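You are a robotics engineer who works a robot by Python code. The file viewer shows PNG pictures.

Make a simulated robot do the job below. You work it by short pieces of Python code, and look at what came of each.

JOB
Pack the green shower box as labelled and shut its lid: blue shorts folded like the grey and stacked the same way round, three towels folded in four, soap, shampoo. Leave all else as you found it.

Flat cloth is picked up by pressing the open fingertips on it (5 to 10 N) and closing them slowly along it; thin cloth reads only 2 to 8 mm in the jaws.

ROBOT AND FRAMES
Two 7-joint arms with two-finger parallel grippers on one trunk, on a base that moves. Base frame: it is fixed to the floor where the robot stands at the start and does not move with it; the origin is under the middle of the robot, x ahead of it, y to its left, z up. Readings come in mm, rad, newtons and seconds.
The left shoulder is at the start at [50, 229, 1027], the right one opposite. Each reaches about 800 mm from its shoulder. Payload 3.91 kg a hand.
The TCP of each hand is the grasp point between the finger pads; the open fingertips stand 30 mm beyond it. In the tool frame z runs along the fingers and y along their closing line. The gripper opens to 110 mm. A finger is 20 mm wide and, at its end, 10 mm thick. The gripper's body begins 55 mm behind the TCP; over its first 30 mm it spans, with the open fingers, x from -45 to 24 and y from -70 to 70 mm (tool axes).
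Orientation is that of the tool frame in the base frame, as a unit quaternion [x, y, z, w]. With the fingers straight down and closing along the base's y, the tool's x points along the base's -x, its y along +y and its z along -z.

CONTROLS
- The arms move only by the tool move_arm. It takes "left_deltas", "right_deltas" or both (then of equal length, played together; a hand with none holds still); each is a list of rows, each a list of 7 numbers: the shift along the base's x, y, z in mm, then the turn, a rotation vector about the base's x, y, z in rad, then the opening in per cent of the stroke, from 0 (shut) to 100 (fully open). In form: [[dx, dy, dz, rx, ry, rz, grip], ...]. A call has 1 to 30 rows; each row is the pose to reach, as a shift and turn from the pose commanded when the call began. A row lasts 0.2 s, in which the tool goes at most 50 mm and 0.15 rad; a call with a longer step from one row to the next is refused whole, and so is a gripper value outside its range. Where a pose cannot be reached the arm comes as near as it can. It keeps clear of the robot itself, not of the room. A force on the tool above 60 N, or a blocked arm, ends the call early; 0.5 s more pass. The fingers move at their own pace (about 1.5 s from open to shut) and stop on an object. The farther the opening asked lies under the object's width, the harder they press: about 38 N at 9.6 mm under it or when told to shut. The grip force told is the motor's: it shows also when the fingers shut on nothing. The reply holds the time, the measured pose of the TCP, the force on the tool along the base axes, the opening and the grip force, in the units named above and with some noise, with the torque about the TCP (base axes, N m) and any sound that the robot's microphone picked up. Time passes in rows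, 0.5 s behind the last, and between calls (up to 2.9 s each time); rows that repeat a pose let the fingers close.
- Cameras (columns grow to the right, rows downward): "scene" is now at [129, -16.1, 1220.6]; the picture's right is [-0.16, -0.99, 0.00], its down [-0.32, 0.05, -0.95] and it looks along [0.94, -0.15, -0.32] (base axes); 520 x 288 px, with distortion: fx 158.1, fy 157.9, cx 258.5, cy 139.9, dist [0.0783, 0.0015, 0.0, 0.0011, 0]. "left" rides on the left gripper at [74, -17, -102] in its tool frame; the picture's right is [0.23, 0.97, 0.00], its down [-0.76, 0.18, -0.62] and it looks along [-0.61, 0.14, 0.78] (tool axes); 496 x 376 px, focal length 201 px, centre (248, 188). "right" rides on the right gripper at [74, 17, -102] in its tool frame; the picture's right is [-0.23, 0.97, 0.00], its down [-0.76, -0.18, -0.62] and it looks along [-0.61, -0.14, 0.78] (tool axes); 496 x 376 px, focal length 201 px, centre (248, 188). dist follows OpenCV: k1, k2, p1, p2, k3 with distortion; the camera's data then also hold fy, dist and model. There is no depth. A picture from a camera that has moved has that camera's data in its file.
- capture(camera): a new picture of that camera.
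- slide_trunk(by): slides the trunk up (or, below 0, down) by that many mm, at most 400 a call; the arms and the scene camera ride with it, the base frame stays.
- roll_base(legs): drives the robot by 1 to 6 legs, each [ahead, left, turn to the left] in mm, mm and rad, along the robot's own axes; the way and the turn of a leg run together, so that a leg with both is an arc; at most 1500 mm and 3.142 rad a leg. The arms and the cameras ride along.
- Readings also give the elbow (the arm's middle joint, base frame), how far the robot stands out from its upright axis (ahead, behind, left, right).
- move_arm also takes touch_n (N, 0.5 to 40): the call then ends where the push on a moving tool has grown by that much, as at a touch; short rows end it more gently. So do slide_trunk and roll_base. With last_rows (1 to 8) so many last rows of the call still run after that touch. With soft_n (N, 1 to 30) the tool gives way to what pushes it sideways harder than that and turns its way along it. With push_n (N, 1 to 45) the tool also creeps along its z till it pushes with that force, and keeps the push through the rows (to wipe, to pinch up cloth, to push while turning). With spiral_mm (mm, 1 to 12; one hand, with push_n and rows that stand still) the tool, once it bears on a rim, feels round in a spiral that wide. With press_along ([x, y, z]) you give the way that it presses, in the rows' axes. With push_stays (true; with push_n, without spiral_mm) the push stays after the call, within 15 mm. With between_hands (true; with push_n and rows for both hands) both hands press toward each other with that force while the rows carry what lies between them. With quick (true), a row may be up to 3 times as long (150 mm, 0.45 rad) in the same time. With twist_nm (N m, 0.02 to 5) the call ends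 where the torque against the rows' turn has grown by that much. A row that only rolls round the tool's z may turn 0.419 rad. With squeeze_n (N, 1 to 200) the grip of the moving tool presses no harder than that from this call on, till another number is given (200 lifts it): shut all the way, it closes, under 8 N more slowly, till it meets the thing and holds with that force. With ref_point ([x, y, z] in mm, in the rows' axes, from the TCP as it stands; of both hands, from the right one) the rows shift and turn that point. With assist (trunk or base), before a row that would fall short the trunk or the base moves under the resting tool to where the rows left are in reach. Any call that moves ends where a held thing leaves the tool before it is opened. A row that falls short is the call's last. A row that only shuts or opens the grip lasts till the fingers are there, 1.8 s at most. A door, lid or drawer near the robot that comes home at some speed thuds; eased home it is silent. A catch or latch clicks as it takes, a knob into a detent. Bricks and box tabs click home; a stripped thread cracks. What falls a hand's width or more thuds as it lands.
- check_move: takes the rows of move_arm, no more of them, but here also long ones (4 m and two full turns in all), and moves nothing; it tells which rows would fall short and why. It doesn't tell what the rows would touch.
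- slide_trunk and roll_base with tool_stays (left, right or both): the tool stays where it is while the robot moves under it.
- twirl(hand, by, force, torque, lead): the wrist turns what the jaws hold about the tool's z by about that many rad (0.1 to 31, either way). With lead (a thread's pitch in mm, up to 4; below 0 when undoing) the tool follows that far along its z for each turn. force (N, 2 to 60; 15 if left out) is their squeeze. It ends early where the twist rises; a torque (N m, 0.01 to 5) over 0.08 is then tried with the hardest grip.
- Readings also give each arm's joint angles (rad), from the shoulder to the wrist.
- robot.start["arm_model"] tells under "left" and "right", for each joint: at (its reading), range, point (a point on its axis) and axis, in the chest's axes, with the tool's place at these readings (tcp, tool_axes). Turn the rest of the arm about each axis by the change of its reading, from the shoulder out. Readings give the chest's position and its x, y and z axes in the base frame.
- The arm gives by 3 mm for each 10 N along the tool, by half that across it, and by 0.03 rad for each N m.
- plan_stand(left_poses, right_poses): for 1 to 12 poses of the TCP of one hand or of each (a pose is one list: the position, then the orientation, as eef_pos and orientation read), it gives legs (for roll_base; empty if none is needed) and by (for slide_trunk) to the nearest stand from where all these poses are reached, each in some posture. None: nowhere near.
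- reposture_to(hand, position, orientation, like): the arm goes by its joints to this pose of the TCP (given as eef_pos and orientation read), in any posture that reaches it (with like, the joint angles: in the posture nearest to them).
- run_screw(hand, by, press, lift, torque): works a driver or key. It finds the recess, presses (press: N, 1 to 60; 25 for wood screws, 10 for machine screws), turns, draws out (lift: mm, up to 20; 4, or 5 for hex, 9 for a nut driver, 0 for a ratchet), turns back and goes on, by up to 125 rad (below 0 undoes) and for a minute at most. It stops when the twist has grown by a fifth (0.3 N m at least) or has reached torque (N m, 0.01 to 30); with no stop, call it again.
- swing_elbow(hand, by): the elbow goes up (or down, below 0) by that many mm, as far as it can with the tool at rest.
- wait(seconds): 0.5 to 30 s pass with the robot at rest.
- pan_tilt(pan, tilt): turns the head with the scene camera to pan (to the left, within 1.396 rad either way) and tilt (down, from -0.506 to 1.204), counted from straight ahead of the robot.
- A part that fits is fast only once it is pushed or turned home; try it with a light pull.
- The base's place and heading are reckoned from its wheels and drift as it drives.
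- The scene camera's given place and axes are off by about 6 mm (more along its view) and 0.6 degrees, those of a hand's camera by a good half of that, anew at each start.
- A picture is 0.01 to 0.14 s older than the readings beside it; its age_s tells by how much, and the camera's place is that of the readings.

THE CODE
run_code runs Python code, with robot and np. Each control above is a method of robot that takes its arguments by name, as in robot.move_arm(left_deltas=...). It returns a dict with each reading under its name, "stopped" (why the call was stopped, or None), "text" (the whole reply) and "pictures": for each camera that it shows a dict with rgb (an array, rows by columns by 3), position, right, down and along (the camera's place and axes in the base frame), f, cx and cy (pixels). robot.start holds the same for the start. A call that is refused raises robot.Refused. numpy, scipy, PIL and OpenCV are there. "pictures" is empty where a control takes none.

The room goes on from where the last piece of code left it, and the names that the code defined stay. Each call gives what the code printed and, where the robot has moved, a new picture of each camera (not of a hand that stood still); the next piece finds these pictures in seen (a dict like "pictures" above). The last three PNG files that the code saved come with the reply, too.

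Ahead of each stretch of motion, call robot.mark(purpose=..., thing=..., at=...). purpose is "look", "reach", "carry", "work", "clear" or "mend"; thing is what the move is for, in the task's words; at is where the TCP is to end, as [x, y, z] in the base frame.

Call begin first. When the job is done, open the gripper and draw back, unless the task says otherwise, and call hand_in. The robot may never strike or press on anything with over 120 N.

Request:
begin()

```text
The code runs in /workdir/runs/start0.
time_s: 0.0
left_eef_pos: [512.8, 258.0, 1010.5]
left_orientation: [0.003, 1.0, 0.001, 0.0]
left_contact_force: [0.0, 0.0, 0.0]
left_torque: [0.0, 0.0, 0.0]
left_finger_gap: 110.1
left_gripper_force: 0.1
left_joint angles: [2.124, 0.714, -1.883, 1.384, 1.962, -1.712, 0.625]
left_elbow: [262.9, 418.0, 1151.0]
right_eef_pos: [370.6, -186.8, 966.2]
right_orientation: [-0.003, 1.0, 0.0, 0.002]
right_contact_force: [0.0, 0.0, 0.0]
right_torque: [0.0, 0.0, 0.0]
right_finger_gap: 110.1
right_gripper_force: 0.0
right_joint angles: [1.974, 0.885, -1.593, 2.063, -1.21, 1.702, -1.95]
right_elbow: [244.8, -456.0, 1110.0]
trunk travel left (down, up): [-247.0, 256.0]
robot x, y, heading: [0.0, 1.7, 0.003]
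stands out: [560.0, 300.0, 480.0, 510.0]
chest position: [0.0, 0.0, 1027.0]
chest axes: [[1.0, 0.0, 0.0], [0.0, 1.0, 0.0], [0.0, 0.0, 1.0]]
head pan, tilt: [-0.159, 0.325]
at 0 s; pictures: scene, right, left
```

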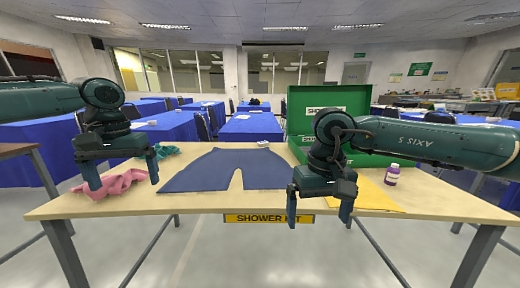

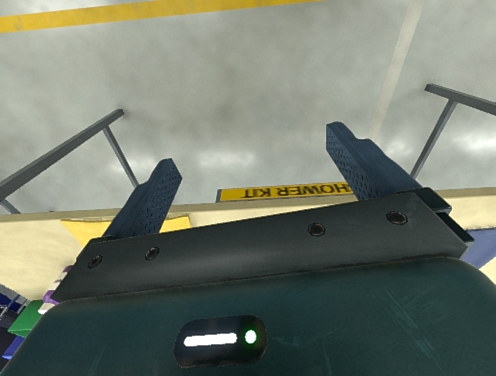

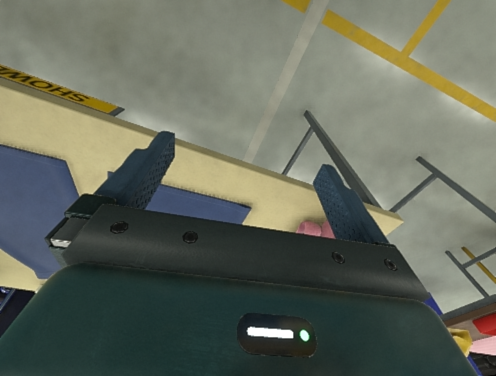

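```python
from PIL import Image
import cv2
print(robot.start.keys())
print(robot.start['text'] if 'text' in robot.start else '')
print({k:(v if k!='rgb' else v.shape) for k,v in robot.start['pictures']['scene'].items()})
print(robot.start['arm_model'])
def up(rgb,name,s=3,box=None):
    im=Image.fromarray(rgb)
    if box: im=im.crop(box)
    im=im.resize((int(im.width*s),int(im.height*s)),Image.LANCZOS); im.save(name)
up(robot.start['pictures']['scene']['rgb'],'a.png',3)
up(robot.start['pictures']['scene']['rgb'],'b.png',6,(250,70,470,240))
```

```text
dict_keys(['stopped', 'text', 'time_s', 'left_eef_pos', 'left_orientation', 'left_contact_force', 'left_torque', 'left_finger_gap', 'left_gripper_force', 'left_joint angles', 'left_elbow', 'right_eef_pos', 'right_orientation', 'right_contact_force', 'right_torque', 'right_finger_gap', 'right_gripper_force', 'right_joint angles', 'right_elbow', 'trunk travel left (down, up)', 'robot x, y, heading', 'stands out', 'chest position', 'chest axes', 'head pan, tilt', 'pictures', 'arm_model'])
time_s: 0.0
left_eef_pos: [512.8, 258.0, 1010.5]
left_orientation: [0.003, 1.0, 0.001, 0.0]
left_contact_force: [0.0, 0.0, 0.0]
left_torque: [0.0, 0.0, 0.0]
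left_finger_gap: 110.1
left_gripper_force: 0.1
left_joint angles: [2.124, 0.714, -1.883, 1.384, 1.962, -1.712, 0.625]
left_elbow: [262.9, 418.0, 1151.0]
right_eef_pos: [370.6, -186.8, 966.2]
right_orientation: [-0.003, 1.0, 0.0, 0.002]
right_contact_force: [0.0, 0.0, 0.0]
right_torque: [0.0, 0.0, 0.0]
right_finger_gap: 110.1
right_gripper_force: 0.0
right_joint angles: [1.974, 0.885, -1.593, 2.063, -1.21, 1.702, -1.95]
right_elbow: [244.8, -456.0, 1110.0]
trunk travel left (down, up): [-247.0, 256.0]
robot x, y, heading: [0.0, 1.7, 0.003]
stands out: [560.0, 300.0, 480.0, 510.0]
chest position: [0.0, 0.0, 1027.0]
chest axes: [[1.0, 0.0, 0.0], [0.0, 1.0, 0.0], [0.0, 0.0, 1.0]]
head pan, tilt: [-0.159, 0.325]
{'position': array([ 129. ,  -16.1, 1220.6]), 'right': array([-0.1588, -0.9873,  0.    ]), 'down': array([-0.3152,  0.0507, -0.9477]), 'along': array([ 0.9357, -0.1505, -0.3192]), 'f': 158.1, 'cx': 258.5, 'cy': 139.9, 'fy': 157.9, 'dist': array([0.0783, 0.0015, 0.    , 0.0011, 0.    ]), 'model': 'radial', 'age_s': 0.028, 'rgb': (288, 520, 3)}
{'left': {'at': [2.12476, 0.71367, -1.88391, 1.38387, 1.96192, -1.7113, 0.62448], 'range': [[-1.15192, 2.96706], [-0.40143, 2.56563], [-2.56563, 2.56563], [0.03491, 2.51327], [-2.86234, 2.86234], [-2.00713, 2.00713], [-3.00197, 3.00197]], 'point': [[50.0, 164.6, 0.0], [50.0, 229.0, 0.0], [109.8, 289.9, 37.0], [263.2, 417.5, 124.6], [349.9, 376.9, 145.4], [513.0, 257.5, 173.6], [512.9, 257.6, 118.6]], 'axis': [[0.0, -1.0, 0.0], [-0.526, 0.0, 0.8505], [-0.643, -0.6545, -0.3977], [0.3289, 0.2329, -0.9152], [-0.7991, 0.5851, -0.1383], [-0.5906, -0.8069, -0.0011], [0.0008, -0.0019, 1.0]], 'slides': [False, False, False, False, False, False, False], 'tcp': [512.8, 257.9, -16.4], 'tool_axes': [[-1.0, 0.0073, 0.0008], [0.0073, 1.0, 0.0019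], [-0.0008, 0.0019, -1.0]]}, 'right': {'at': [1.97449, 0.88541, -1.59349, 2.06298, -1.20934, 1.7017, -1.95006], 'range': [[-1.15192, 2.96706], [-0.40143, 2.56563], [-2.56563, 2.56563], [0.03491, 2.51327], [-2.86234, 2.86234], [-2.00713, 2.00713], [-3.00197, 3.00197]], 'point': [[50.0, -164.6, 0.0], [50.0, -229.0, 0.0], [104.1, -301.0, 23.1], [244.8, -456.4, 82.7], [296.5, -375.4, 102.5], [369.9, -187.0, 129.4], [370.1, -186.9, 74.4]], 'axis': [[0.0, -1.0, 0.0], [0.3929, 0.0, -0.9196], [0.582, -0.7742, 0.2487], [-0.3766, 0.0144, 0.9263], [0.3601, 0.9235, 0.132], [-0.9316, 0.3636, -0.0026], [0.003, 0.0005, -1.0]], 'slides': [False, False, False, False, False, False, False], 'tcp': [370.5, -186.9, -60.6], 'tool_axes': [[-1.0, -0.0071, -0.003], [-0.0071, 1.0, 0.0005], [0.003, 0.0005, -1.0]]}}
at 0 s; pictures: a.png, b.png
```

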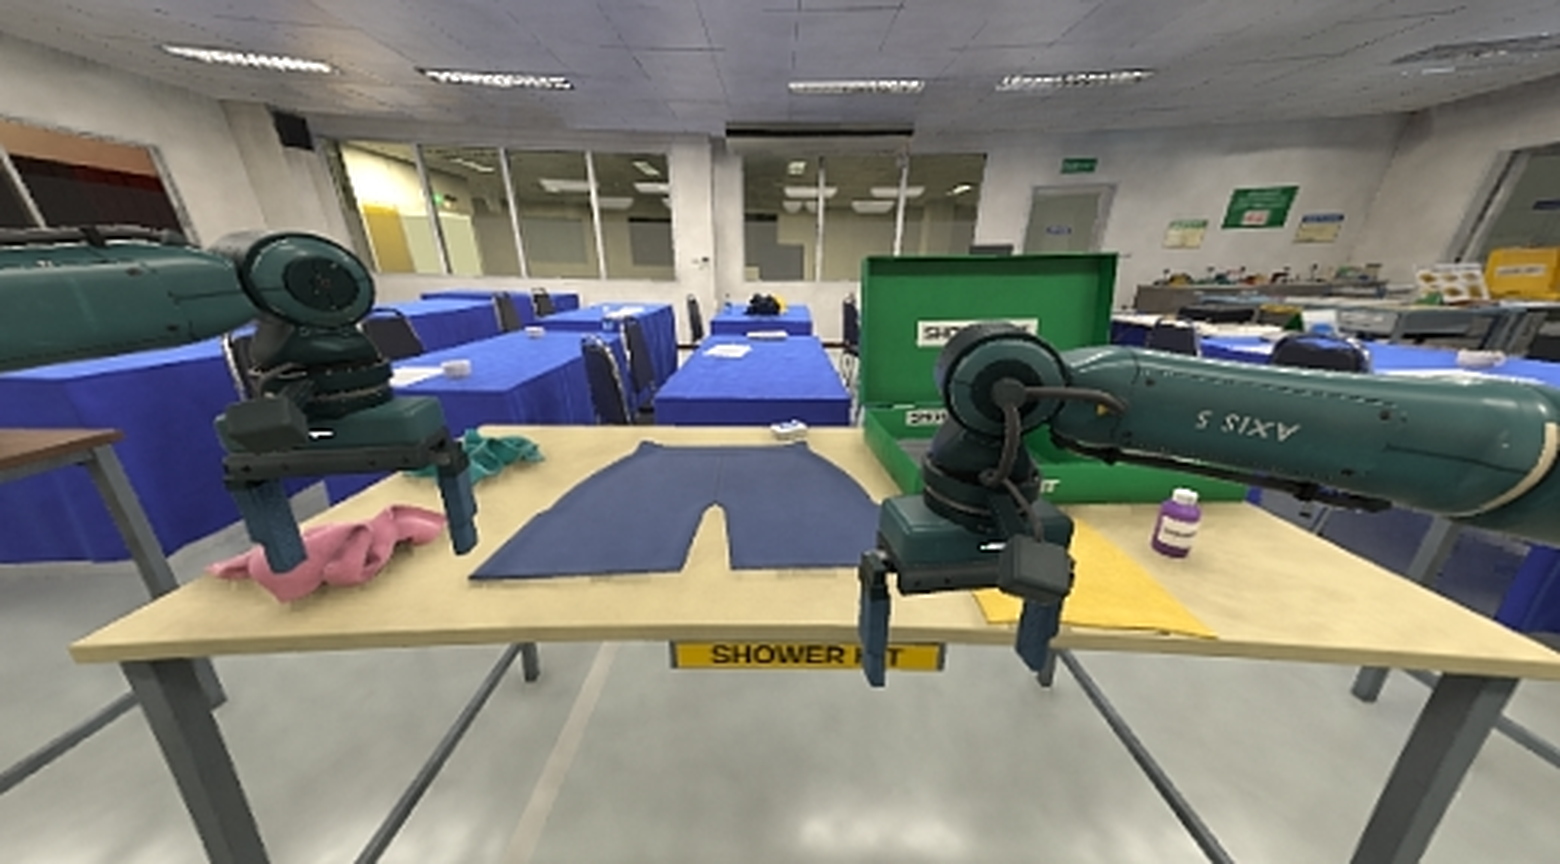

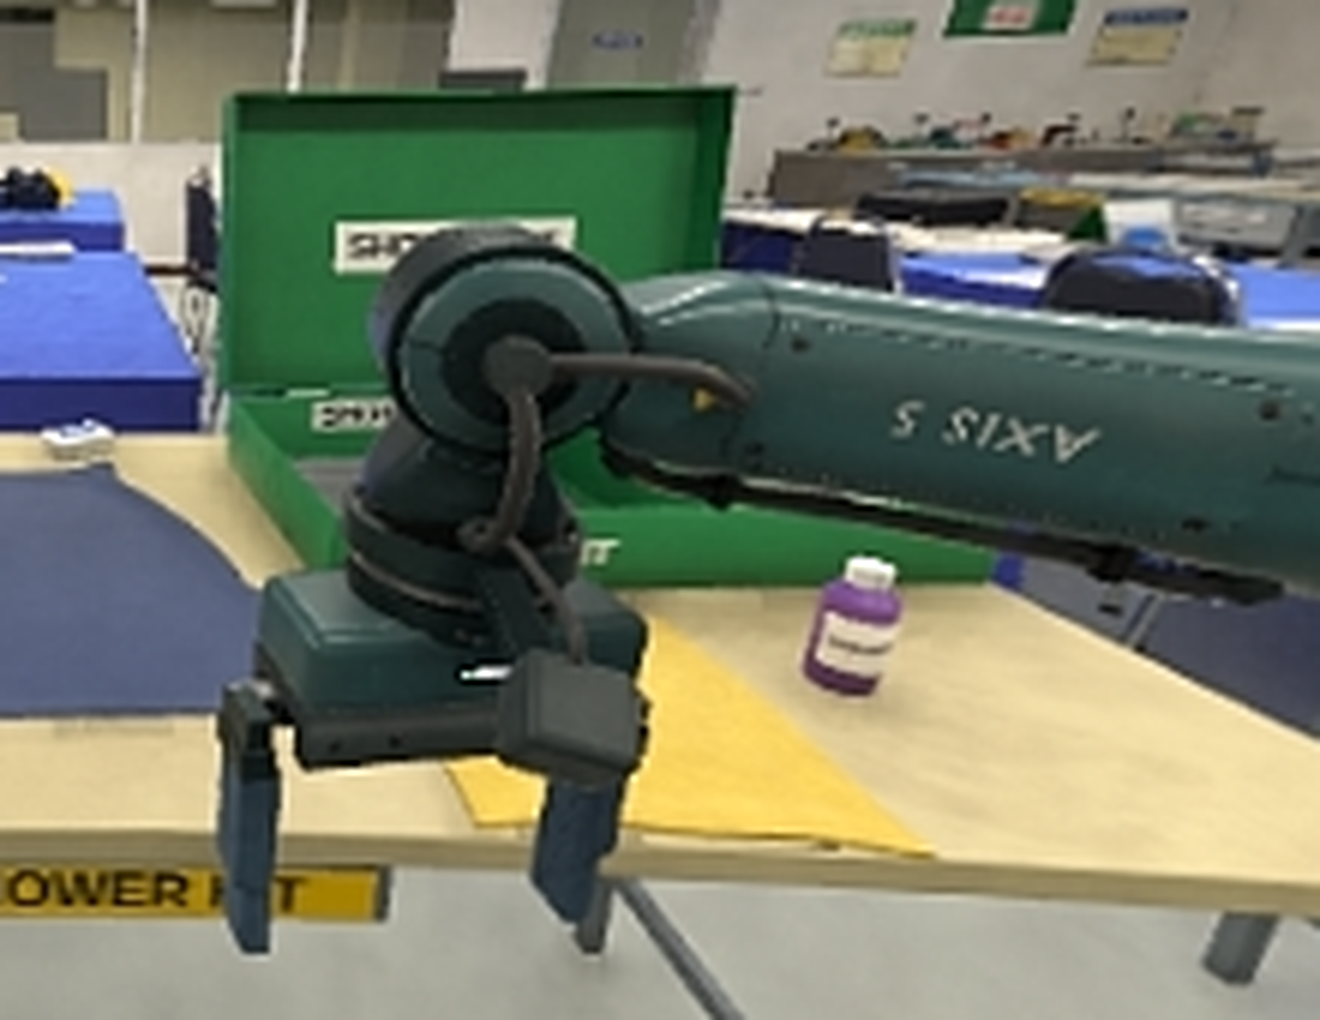

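```python
from scipy.spatial.transform import Rotation as R
def ray(c,u,v):
    if 'dist' in c and c.get('dist') is not None:
        K=np.array([[c['f'],0,c['cx']],[0,c.get('fy',c['f']),c['cy']],[0,0,1.]])
        p=cv2.undistortPointsIter(np.array([[[u,v]]],float),K,np.array(c['dist'],float),None,None,(3,100,1e-9))[0,0]
    else: p=((u-c['cx'])/c['f'],(v-c['cy'])/c['f'])
    d=p[0]*np.array(c['right'])+p[1]*np.array(c['down'])+np.array(c['along'])
    return d/np.linalg.norm(d)
def onz(c,u,v,z):
    d=ray(c,u,v); o=np.array(c['position']); return o+d*(z-o[2])/d[2]
def proj(c,P):
    P=np.atleast_2d(np.array(P,float))-np.array(c['position'])
    X=P@np.array(c['right']);Y=P@np.array(c['down']);Z=P@np.array(c['along'])
    Zs=np.where(Z>1,Z,np.nan)
    x=X/Zs;y=Y/Zs
    if c.get('dist') is not None:
        k1,k2,p1,p2,k3=c['dist'];r2=x*x+y*y;g=1+k1*r2+k2*r2**2+k3*r2**3
        x,y=x*g+2*p1*x*y+p2*(r2+2*x*x),y*g+p1*(r2+2*y*y)+2*p2*x*y
    return np.stack([c['f']*x+c['cx'],c.get('fy',c['f'])*y+c['cy']],-1)
def tri(obs):
    A=np.zeros((3,3));b=np.zeros(3);L=[]
    for c,u,v in obs:
        d=ray(c,u,v);o=np.array(c['position']);M=np.eye(3)-np.outer(d,d);A+=M;b+=M@o;L.append((M,o))
    p=np.linalg.solve(A,b);return p.round(1),[round(float(np.linalg.norm(M@(p-o))),1) for M,o in L]
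S0=robot.start['pictures']
print(tri([(S0['scene'],24.5,215),(S0['left'],402,218)]))
print(tri([(S0['scene'],156.5,192.5),(S0['left'],251,207)]))
print(tri([(S0['scene'],405,212),(S0['right'],61,220)]))
for z in (750,780,800,830):
    print(z,[onz(S0['scene'],u,v,z).round().tolist() for u,v in [(24.5,215),(260,209),(518,218),(160,142),(288,142),(415,168),(156.5,192.5),(215,147),(268,147)]])
up(S0['left']['rgb'],'a.png',2);up(S0['right']['rgb'],'b.png',2)
```

```text
(array([640.4, 568.6, 861.7]), [4.0, 4.0])
(array([736.8, 307. , 805.6]), [10.6, 10.6])
(array([ 457.9, -501. ,  860.1]), [2.8, 2.8])
750 [[796.0, 742.0, 750.0], [645.0, -105.0, 750.0], [510.0, -1003.0, 750.0], [1588.0, 621.0, 750.0], [1408.0, -489.0, 750.0], [857.0, -1056.0, 750.0], [833.0, 346.0, 750.0], [1385.0, 143.0, 750.0], [1315.0, -286.0, 750.0]]
780 [[754.0, 693.0, 780.0], [612.0, -99.0, 780.0], [486.0, -940.0, 780.0], [1495.0, 581.0, 780.0], [1327.0, -459.0, 780.0], [810.0, -990.0, 780.0], [789.0, 323.0, 780.0], [1305.0, 133.0, 780.0], [1240.0, -269.0, 780.0]]
800 [[725.0, 661.0, 800.0], [590.0, -96.0, 800.0], [470.0, -898.0, 800.0], [1433.0, 554.0, 800.0], [1273.0, -439.0, 800.0], [779.0, -945.0, 800.0], [759.0, 308.0, 800.0], [1252.0, 126.0, 800.0], [1189.0, -257.0, 800.0]]
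830 [[683.0, 613.0, 830.0], [557.0, -90.0, 830.0], [446.0, -835.0, 830.0], [1340.0, 513.0, 830.0], [1191.0, -409.0, 830.0], [733.0, -879.0, 830.0], [714.0, 285.0, 830.0], [1172.0, 116.0, 830.0], [1114.0, -240.0, 830.0]]
at 0 s; pictures: a.png, b.png
```

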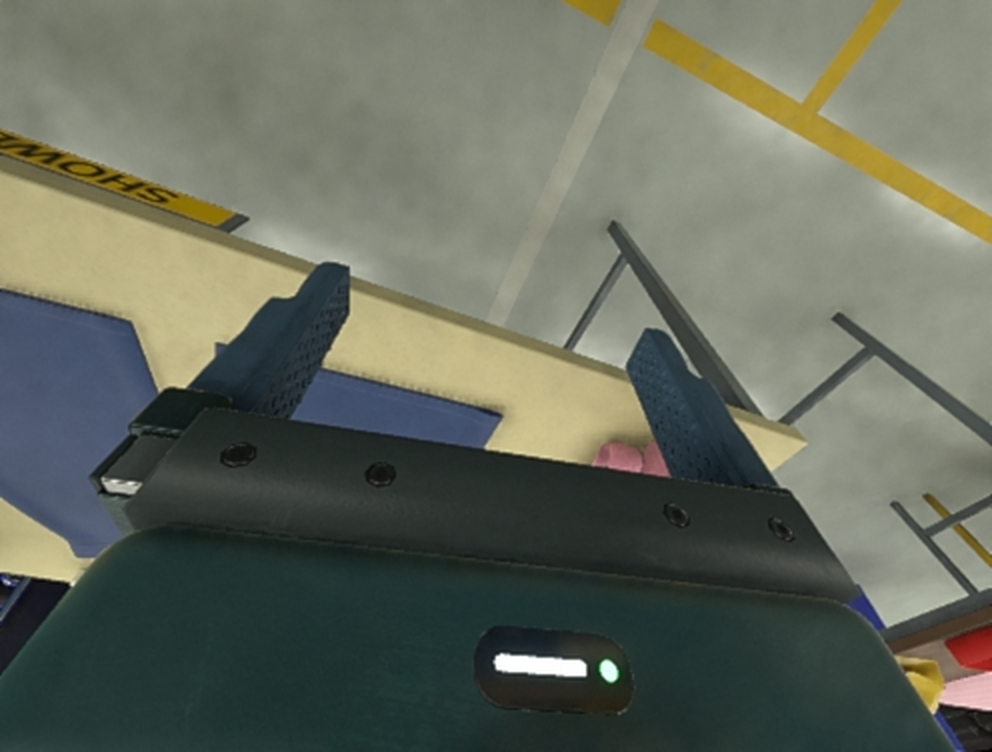

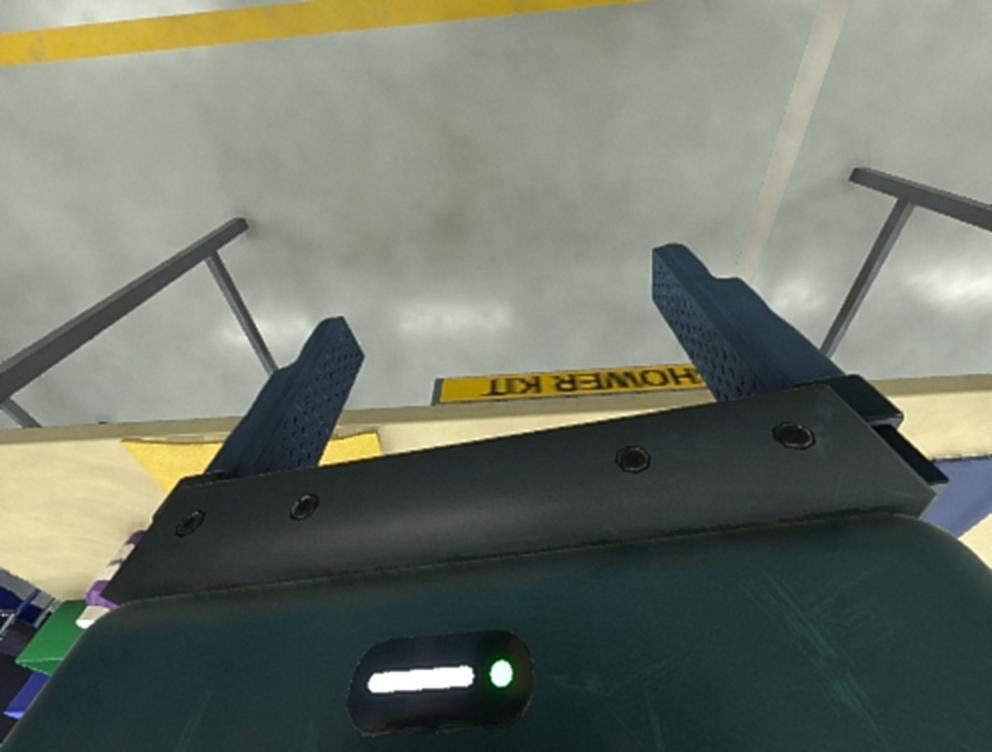

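```python
robot.mark(purpose="look",thing="table and green shower box",at=[370.6,-186.8,966.2])
r=robot.slide_trunk(by=240,tool_stays="both"); print(r['text'])
r=robot.pan_tilt(pan=-0.2,tilt=0.7); print(r['text'])
def cap(n='scene'):
    return robot.capture(camera=n)['pictures'][n]
S1=cap()
up(S1['rgb'],'a.png',3)
```

```text
time_s: 4.2
left_eef_pos: [513.1, 257.8, 1009.5]
left_orientation: [0.003, 1.0, 0.0, -0.001]
left_contact_force: [-0.2, 0.1, -0.1]
left_torque: [-0.01, -0.04, 0.0]
left_finger_gap: 110.1
left_gripper_force: 0.1
left_joint angles: [1.735, 0.754, -2.037, 1.522, 1.716, -1.229, 0.709]
left_elbow: [286.0, 427.8, 1297.9]
right_eef_pos: [370.3, -186.9, 965.7]
right_orientation: [-0.001, 1.0, 0.001, 0.001]
right_contact_force: [-0.1, 0.1, -0.1]
right_torque: [-0.02, -0.01, -0.02]
right_finger_gap: 110.1
right_gripper_force: 0.0
right_joint angles: [1.517, 0.866, -1.904, 2.086, -1.794, 1.262, -1.881]
right_elbow: [265.0, -453.0, 1250.0]
trunk travel left (down, up): [-487.0, 16.0]
robot x, y, heading: [0.0, 1.7, 0.003]
stands out: [560.0, 300.0, 500.0, 520.0]
chest position: [-0.1, 0.0, 1268.3]
chest axes: [[1.0, 0.0, -0.0001], [0.0, 1.0, 0.0], [0.0001, 0.0, 1.0]]
head pan, tilt: [-0.159, 0.325]
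time_s: 5.5
left_eef_pos: [513.2, 257.9, 1010.5]
left_orientation: [0.003, 1.0, 0.0, -0.001]
left_contact_force: [-0.2, 0.1, -0.1]
left_torque: [-0.01, -0.03, 0.0]
left_finger_gap: 110.1
left_gripper_force: 0.1
left_joint angles: [1.737, 0.756, -2.037, 1.524, 1.716, -1.229, 0.709]
left_elbow: [285.9, 429.0, 1299.1]
right_eef_pos: [370.3, -187.0, 966.2]
right_orientation: [-0.001, 1.0, 0.001, 0.001]
right_contact_force: [0.1, 0.1, -0.2]
right_torque: [-0.02, 0.02, -0.01]
right_finger_gap: 110.1
right_gripper_force: 0.1
right_joint angles: [1.518, 0.866, -1.904, 2.087, -1.794, 1.264, -1.881]
right_elbow: [265.0, -453.0, 1250.0]
trunk travel left (down, up): [-487.0, 16.0]
robot x, y, heading: [0.0, 1.7, 0.003]
stands out: [560.0, 300.0, 500.0, 520.0]
chest position: [-0.1, 0.0, 1268.3]
chest axes: [[1.0, 0.0, 0.0], [0.0, 1.0, 0.0], [0.0, 0.0, 1.0]]
head pan, tilt: [-0.202, 0.7]
at 5 s; pictures: scene, a.png
```

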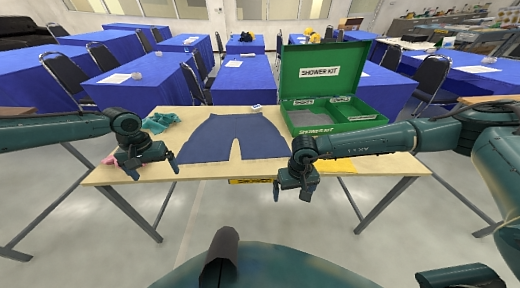

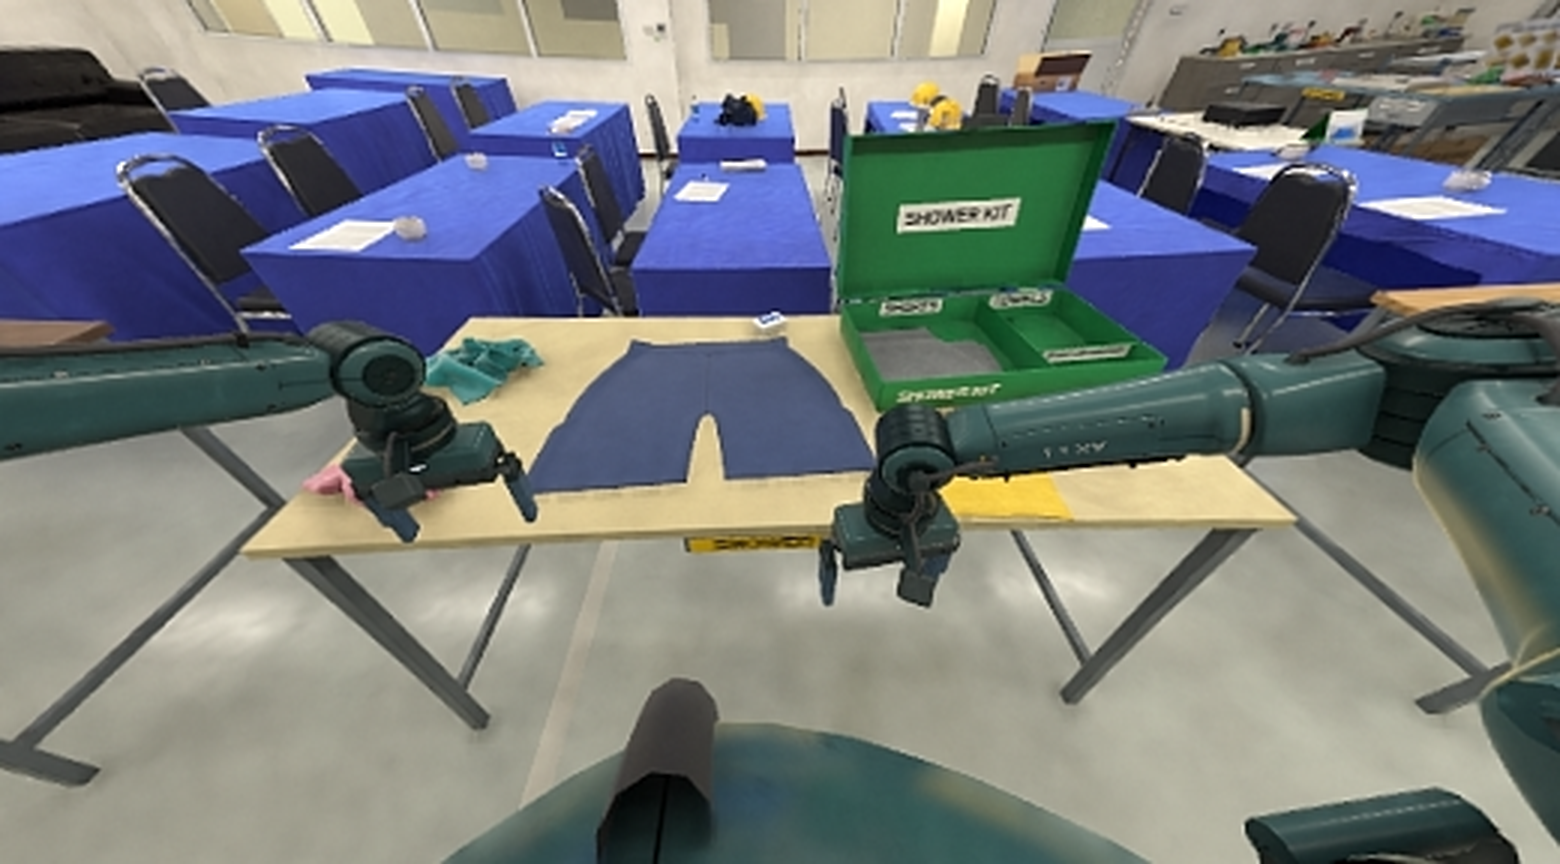

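```python
def capn(n='scene',k=6):
    cs=[cap(n) for _ in range(k)]
    c=dict(cs[-1]); c['rgb']=np.mean([x['rgb'].astype(float) for x in cs],0).round().astype(np.uint8); return c
S1=capn(k=10)
print({k:v for k,v in S1.items() if k!='rgb'})
up(S1['rgb'],'a.png',10,(270,35,400,145))
for nm,a,b in [('FL',(24.5,215),(81,183.5)),('shortsL',(156.5,192.5),(177,164.5)),('crotch',(238,168),(236,137.5)),('wL',(214,147),(211,113)),('wR',(268,147),(262,112.5)),('yR',(405,212),(357.5,172.5)),('BL',(160,142),(157,106)),('lidTL',(287.5,85),(282,45)),('lidTR',(372.5,84.5),(372,41))]:
    print(nm,tri([(S0['scene'],*a),(S1,*b)]))
def ortho(c,x0,x1,y0,y1,z,s=1.0,name=None,grid=50,fr=None):
    # picture: up = +x, left = +y ; fr = (origin, angle) of the frame
    xs=np.arange(x1,x0,-1/s);ys=np.arange(y1,y0,-1/s)
    X,Y=np.meshgrid(xs,ys,indexing='ij')
    P=np.stack([X.ravel(),Y.ravel(),np.full(X.size,z)],-1)
    if fr is not None: P=fr(P)
    uv=np.nan_to_num(proj(c,P),nan=-10).astype(np.float32).reshape(X.shape+(2,))
    im=cv2.remap(c['rgb'],uv[...,0],uv[...,1],cv2.INTER_CUBIC)
    if grid:
        im=im.copy();ov=im.copy()
        for x in np.arange(np.ceil(x0/grid)*grid,x1,grid):
            r_=int(round((x1-x)*s));cv2.line(ov,(0,r_),(im.shape[1],r_),(255,255,255),1);cv2.putText(im,str(int(x)),(2,r_-2),0,0.4,(255,0,0),1);cv2.putText(ov,str(int(x)),(2,r_-2),0,0.4,(255,0,0),1)
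        for y in np.arange(np.ceil(y0/grid)*grid,y1,grid):
            c_=int(round((y1-y)*s));cv2.line(ov,(c_,0),(c_,im.shape[0]),(255,255,255),1);cv2.putText(im,str(int(y)),(c_+2,12),0,0.4,(255,0,0),1);cv2.putText(ov,str(int(y)),(c_+2,12),0,0.4,(255,0,0),1)
        im=cv2.addWeighted(im,0.75,ov,0.25,0)
    if name: Image.fromarray(im).save(name)
    return im
ortho(S1,300,1300,-950,700,860,1.0,'b.png',100);
```

```text
{'position': array([ 118.5,  -18.3, 1425.6]), 'right': array([-0.201 , -0.9796,  0.    ]), 'down': array([-0.6312,  0.1295, -0.7647]), 'along': array([ 0.7491, -0.1537, -0.6443]), 'f': 158.1, 'cx': 258.5, 'cy': 139.9, 'fy': 157.9, 'dist': array([0.0783, 0.0015, 0.    , 0.0011, 0.    ]), 'model': 'radial', 'age_s': 0.028}
FL (array([687.7, 618.2, 826.6]), [0.1, 0.1])
shortsL (array([676.6, 257.2, 858. ]), [7.6, 7.6])
crotch (array([877.5, -30.9, 815.6]), [3.2, 3.2])
wL (array([1182.7,  120.3,  826.5]), [3.3, 3.3])
wR (array([1112.5, -244.1,  830.2]), [4.2, 4.2])
yR (array([ 507.8, -576. ,  808.3]), [1.3, 1.3])
BL (array([1363.1,  517.8,  823.6]), [4.8, 4.8])
lidTL (array([1211.8, -388.1, 1227.3]), [2.1, 2.1])
lidTR (array([1168.9, -963.5, 1218.5]), [2.4, 2.4])
at 5 s; pictures: a.png, b.png
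```

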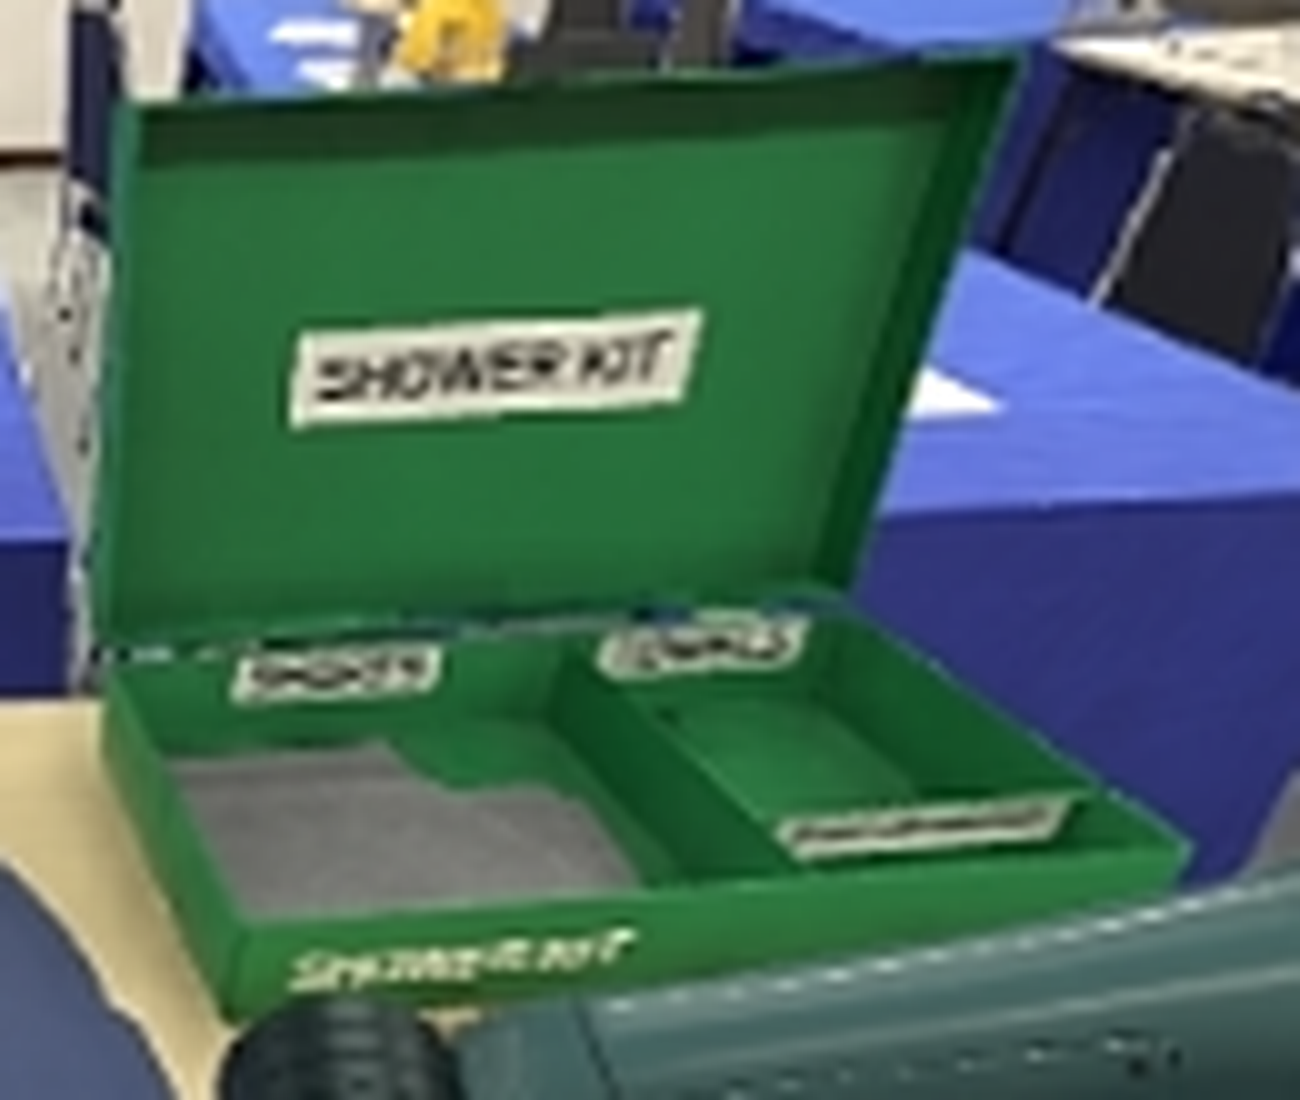

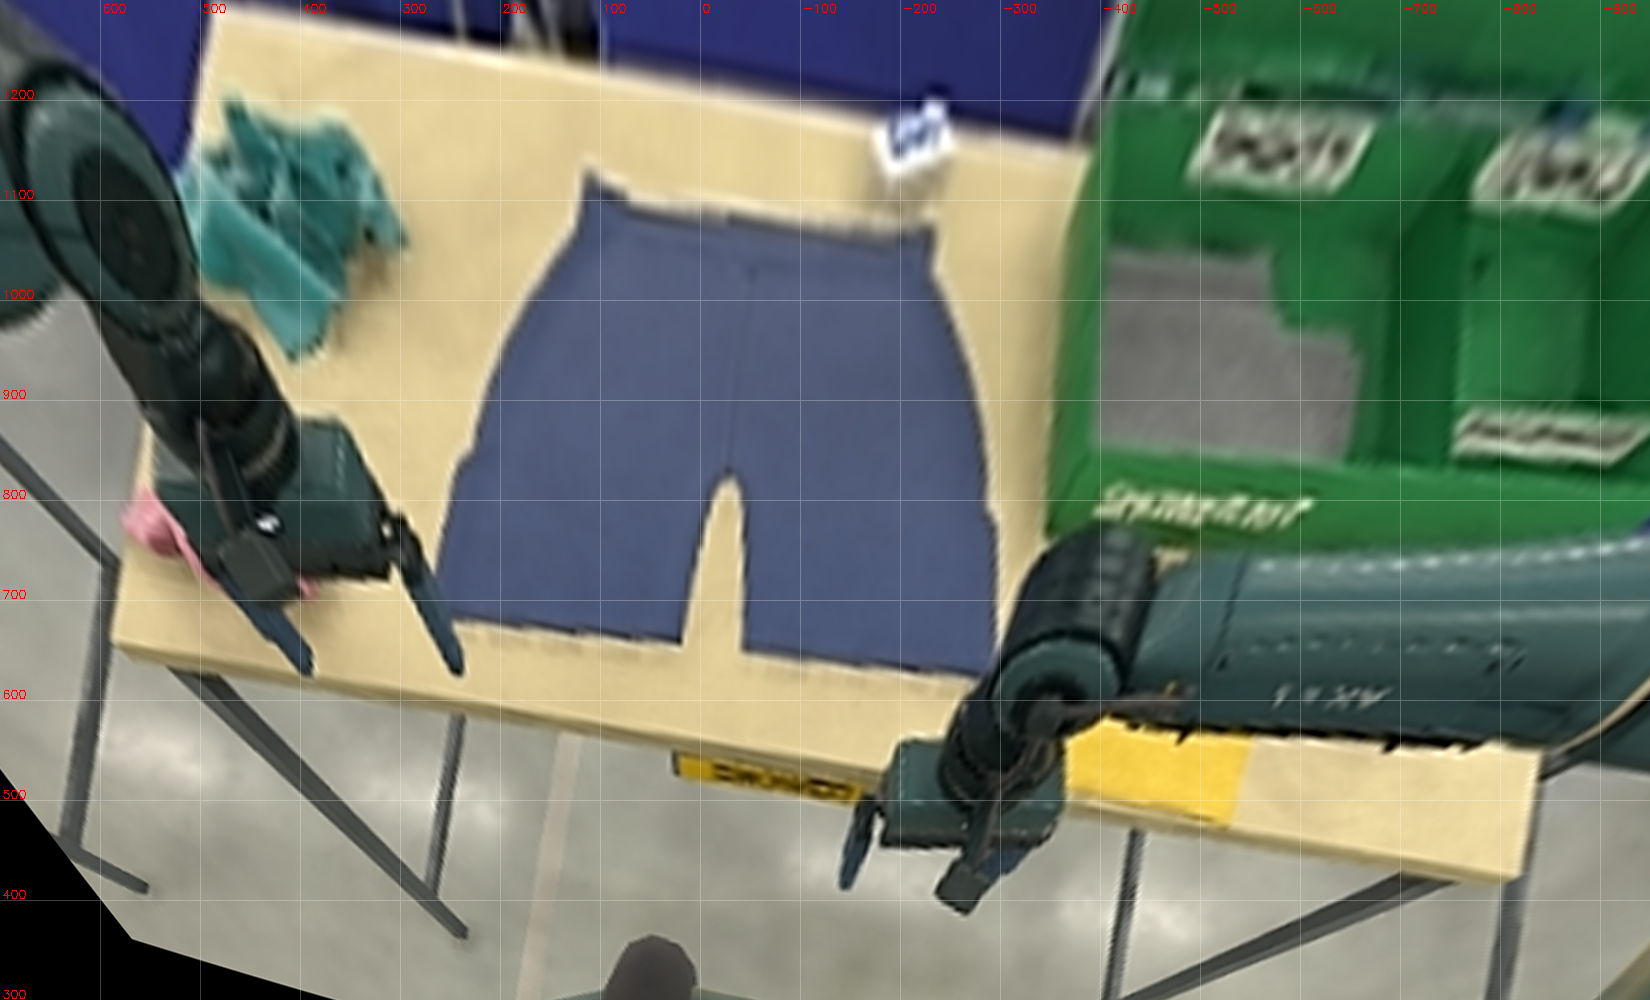

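```python
cur=np.array(r['right_eef_pos'])
for z in (950,830,750,650):
    rows=[[x-cur[0],-30-cur[1],z-cur[2],0,0,0,0] for x in range(360,60,-20)]
    o=robot.check_move(right_deltas=rows); print(z,o['text'][:1500]); print()
print(o.keys())
```

```text
950 right hand would fall short: row 9, 10, 11, 12, 13, 14, 15 (row 9: the arm would meet the robot's body; short by 9.0 mm and 0.0 rad; no clear posture reaches the last pose from here; it does with the base -200.0 mm ahead and 0.0 to the left; with assist the robot looks for a place from which the rows are in reach)

830 right hand would fall short: row 9, 10, 11, 12, 13, 14, 15 (row 9: the arm would meet the robot's body; short by 10.0 mm and 0.0 rad; no clear posture reaches the last pose from here; it does with the base -141.0 mm ahead and 141.0 to the left; with assist the robot looks for a place from which the rows are in reach)

750 right hand would fall short: row 9, 10, 11, 12, 13, 14, 15 (row 9: the arm would meet the robot's body; short by 10.0 mm and 0.0 rad; no clear posture reaches the last pose from here; it does with the base -141.0 mm ahead and 141.0 to the left; with assist the robot looks for a place from which the rows are in reach)

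650 right hand would fall short: row 6, 7, 8, 9, 10, 11, 12, 13, 14, 15 (row 6: the arm would meet the robot's body; short by 6.0 mm and 0.0 rad; no clear posture reaches the last pose from here; it does with the base -200.0 mm ahead and 0.0 to the left; with assist the robot looks for a place from which the rows are in reach)

dict_keys(['stopped', 'text', 'right hand would fall short', 'pictures'])
at 5 s; pictures: scene
```

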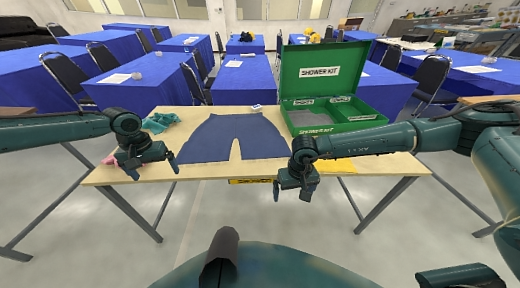

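```python
A=S0['scene']
best=[]
for z in range(790,870,5):
    a=ortho(A,600,1250,-250,260,z,0.5,None,0).astype(float);b=ortho(S1,600,1250,-250,260,z,0.5,None,0).astype(float)
    fa=(a[...,2]-a[...,0]);fb=(b[...,2]-b[...,0])
    fa=fa[50:,30:-30];fb=fb[50:,30:-30]
    best.append((z,round(np.corrcoef(fa.ravel(),fb.ravel())[0,1],4)))
print(best)
ZT=825
for p in [(81,183.3),(431.5,173.3),(157,106),(200,180),(350,174.3)]: print(onz(S1,*p,ZT).round(1))
```

```text
[(790, np.float64(0.9696)), (795, np.float64(0.9762)), (800, np.float64(0.9823)), (805, np.float64(0.9877)), (810, np.float64(0.9921)), (815, np.float64(0.995)), (820, np.float64(0.9954)), (825, np.float64(0.9921)), (830, np.float64(0.9843)), (835, np.float64(0.9722)), (840, np.float64(0.9559)), (845, np.float64(0.9362)), (850, np.float64(0.9133)), (855, np.float64(0.8867)), (860, np.float64(0.8538)), (865, np.float64(0.809))]
[690.3 620.6 825. ]
[ 439.5 -862.   825. ]
[1362.7  512.5  825. ]
[596.  151.4 825. ]
[ 493.  -522.4  825. ]
at 5 s; pictures: none, as the robot has not moved
```

```python
ZT=818
pl=onz(S1,81,183.3,ZT);pr=onz(S1,431.5,173.3,ZT)
TH=np.arctan2(*( (pl-pr)[[1,0]] ))-np.pi/2
print(pl,pr,TH,np.linalg.norm(pl-pr))
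mid=(pl+pr)/2
TO=np.array([mid[0],mid[1],0.]);RT=R.from_rotvec([0,0,TH])
def B(P): # table frame -> base frame
    return RT.apply(np.array(P,float))+TO
def T(P):
    return RT.inv().apply(np.array(P,float)-TO)
print(TO,T([0,0,0]))
ortho(S1,-50,800,-820,820,ZT,1.0,'a.png',50,B);
ortho(A,-50,800,-820,820,ZT,1.0,'b.png',50,B);
ortho(S1,200,850,-850,-150,ZT+90,1.6,'c.png',50,B);
```

```text
[696.95072134 628.01777272 818.        ] [ 443.19335465 -871.87191065  818.        ] -0.16759699015107854 1521.204083420867
[ 570.07203799 -121.92706897    0.        ] [-582.42353552   25.122976      0.        ]
at 5 s; pictures: a.png, b.png, c.png
```

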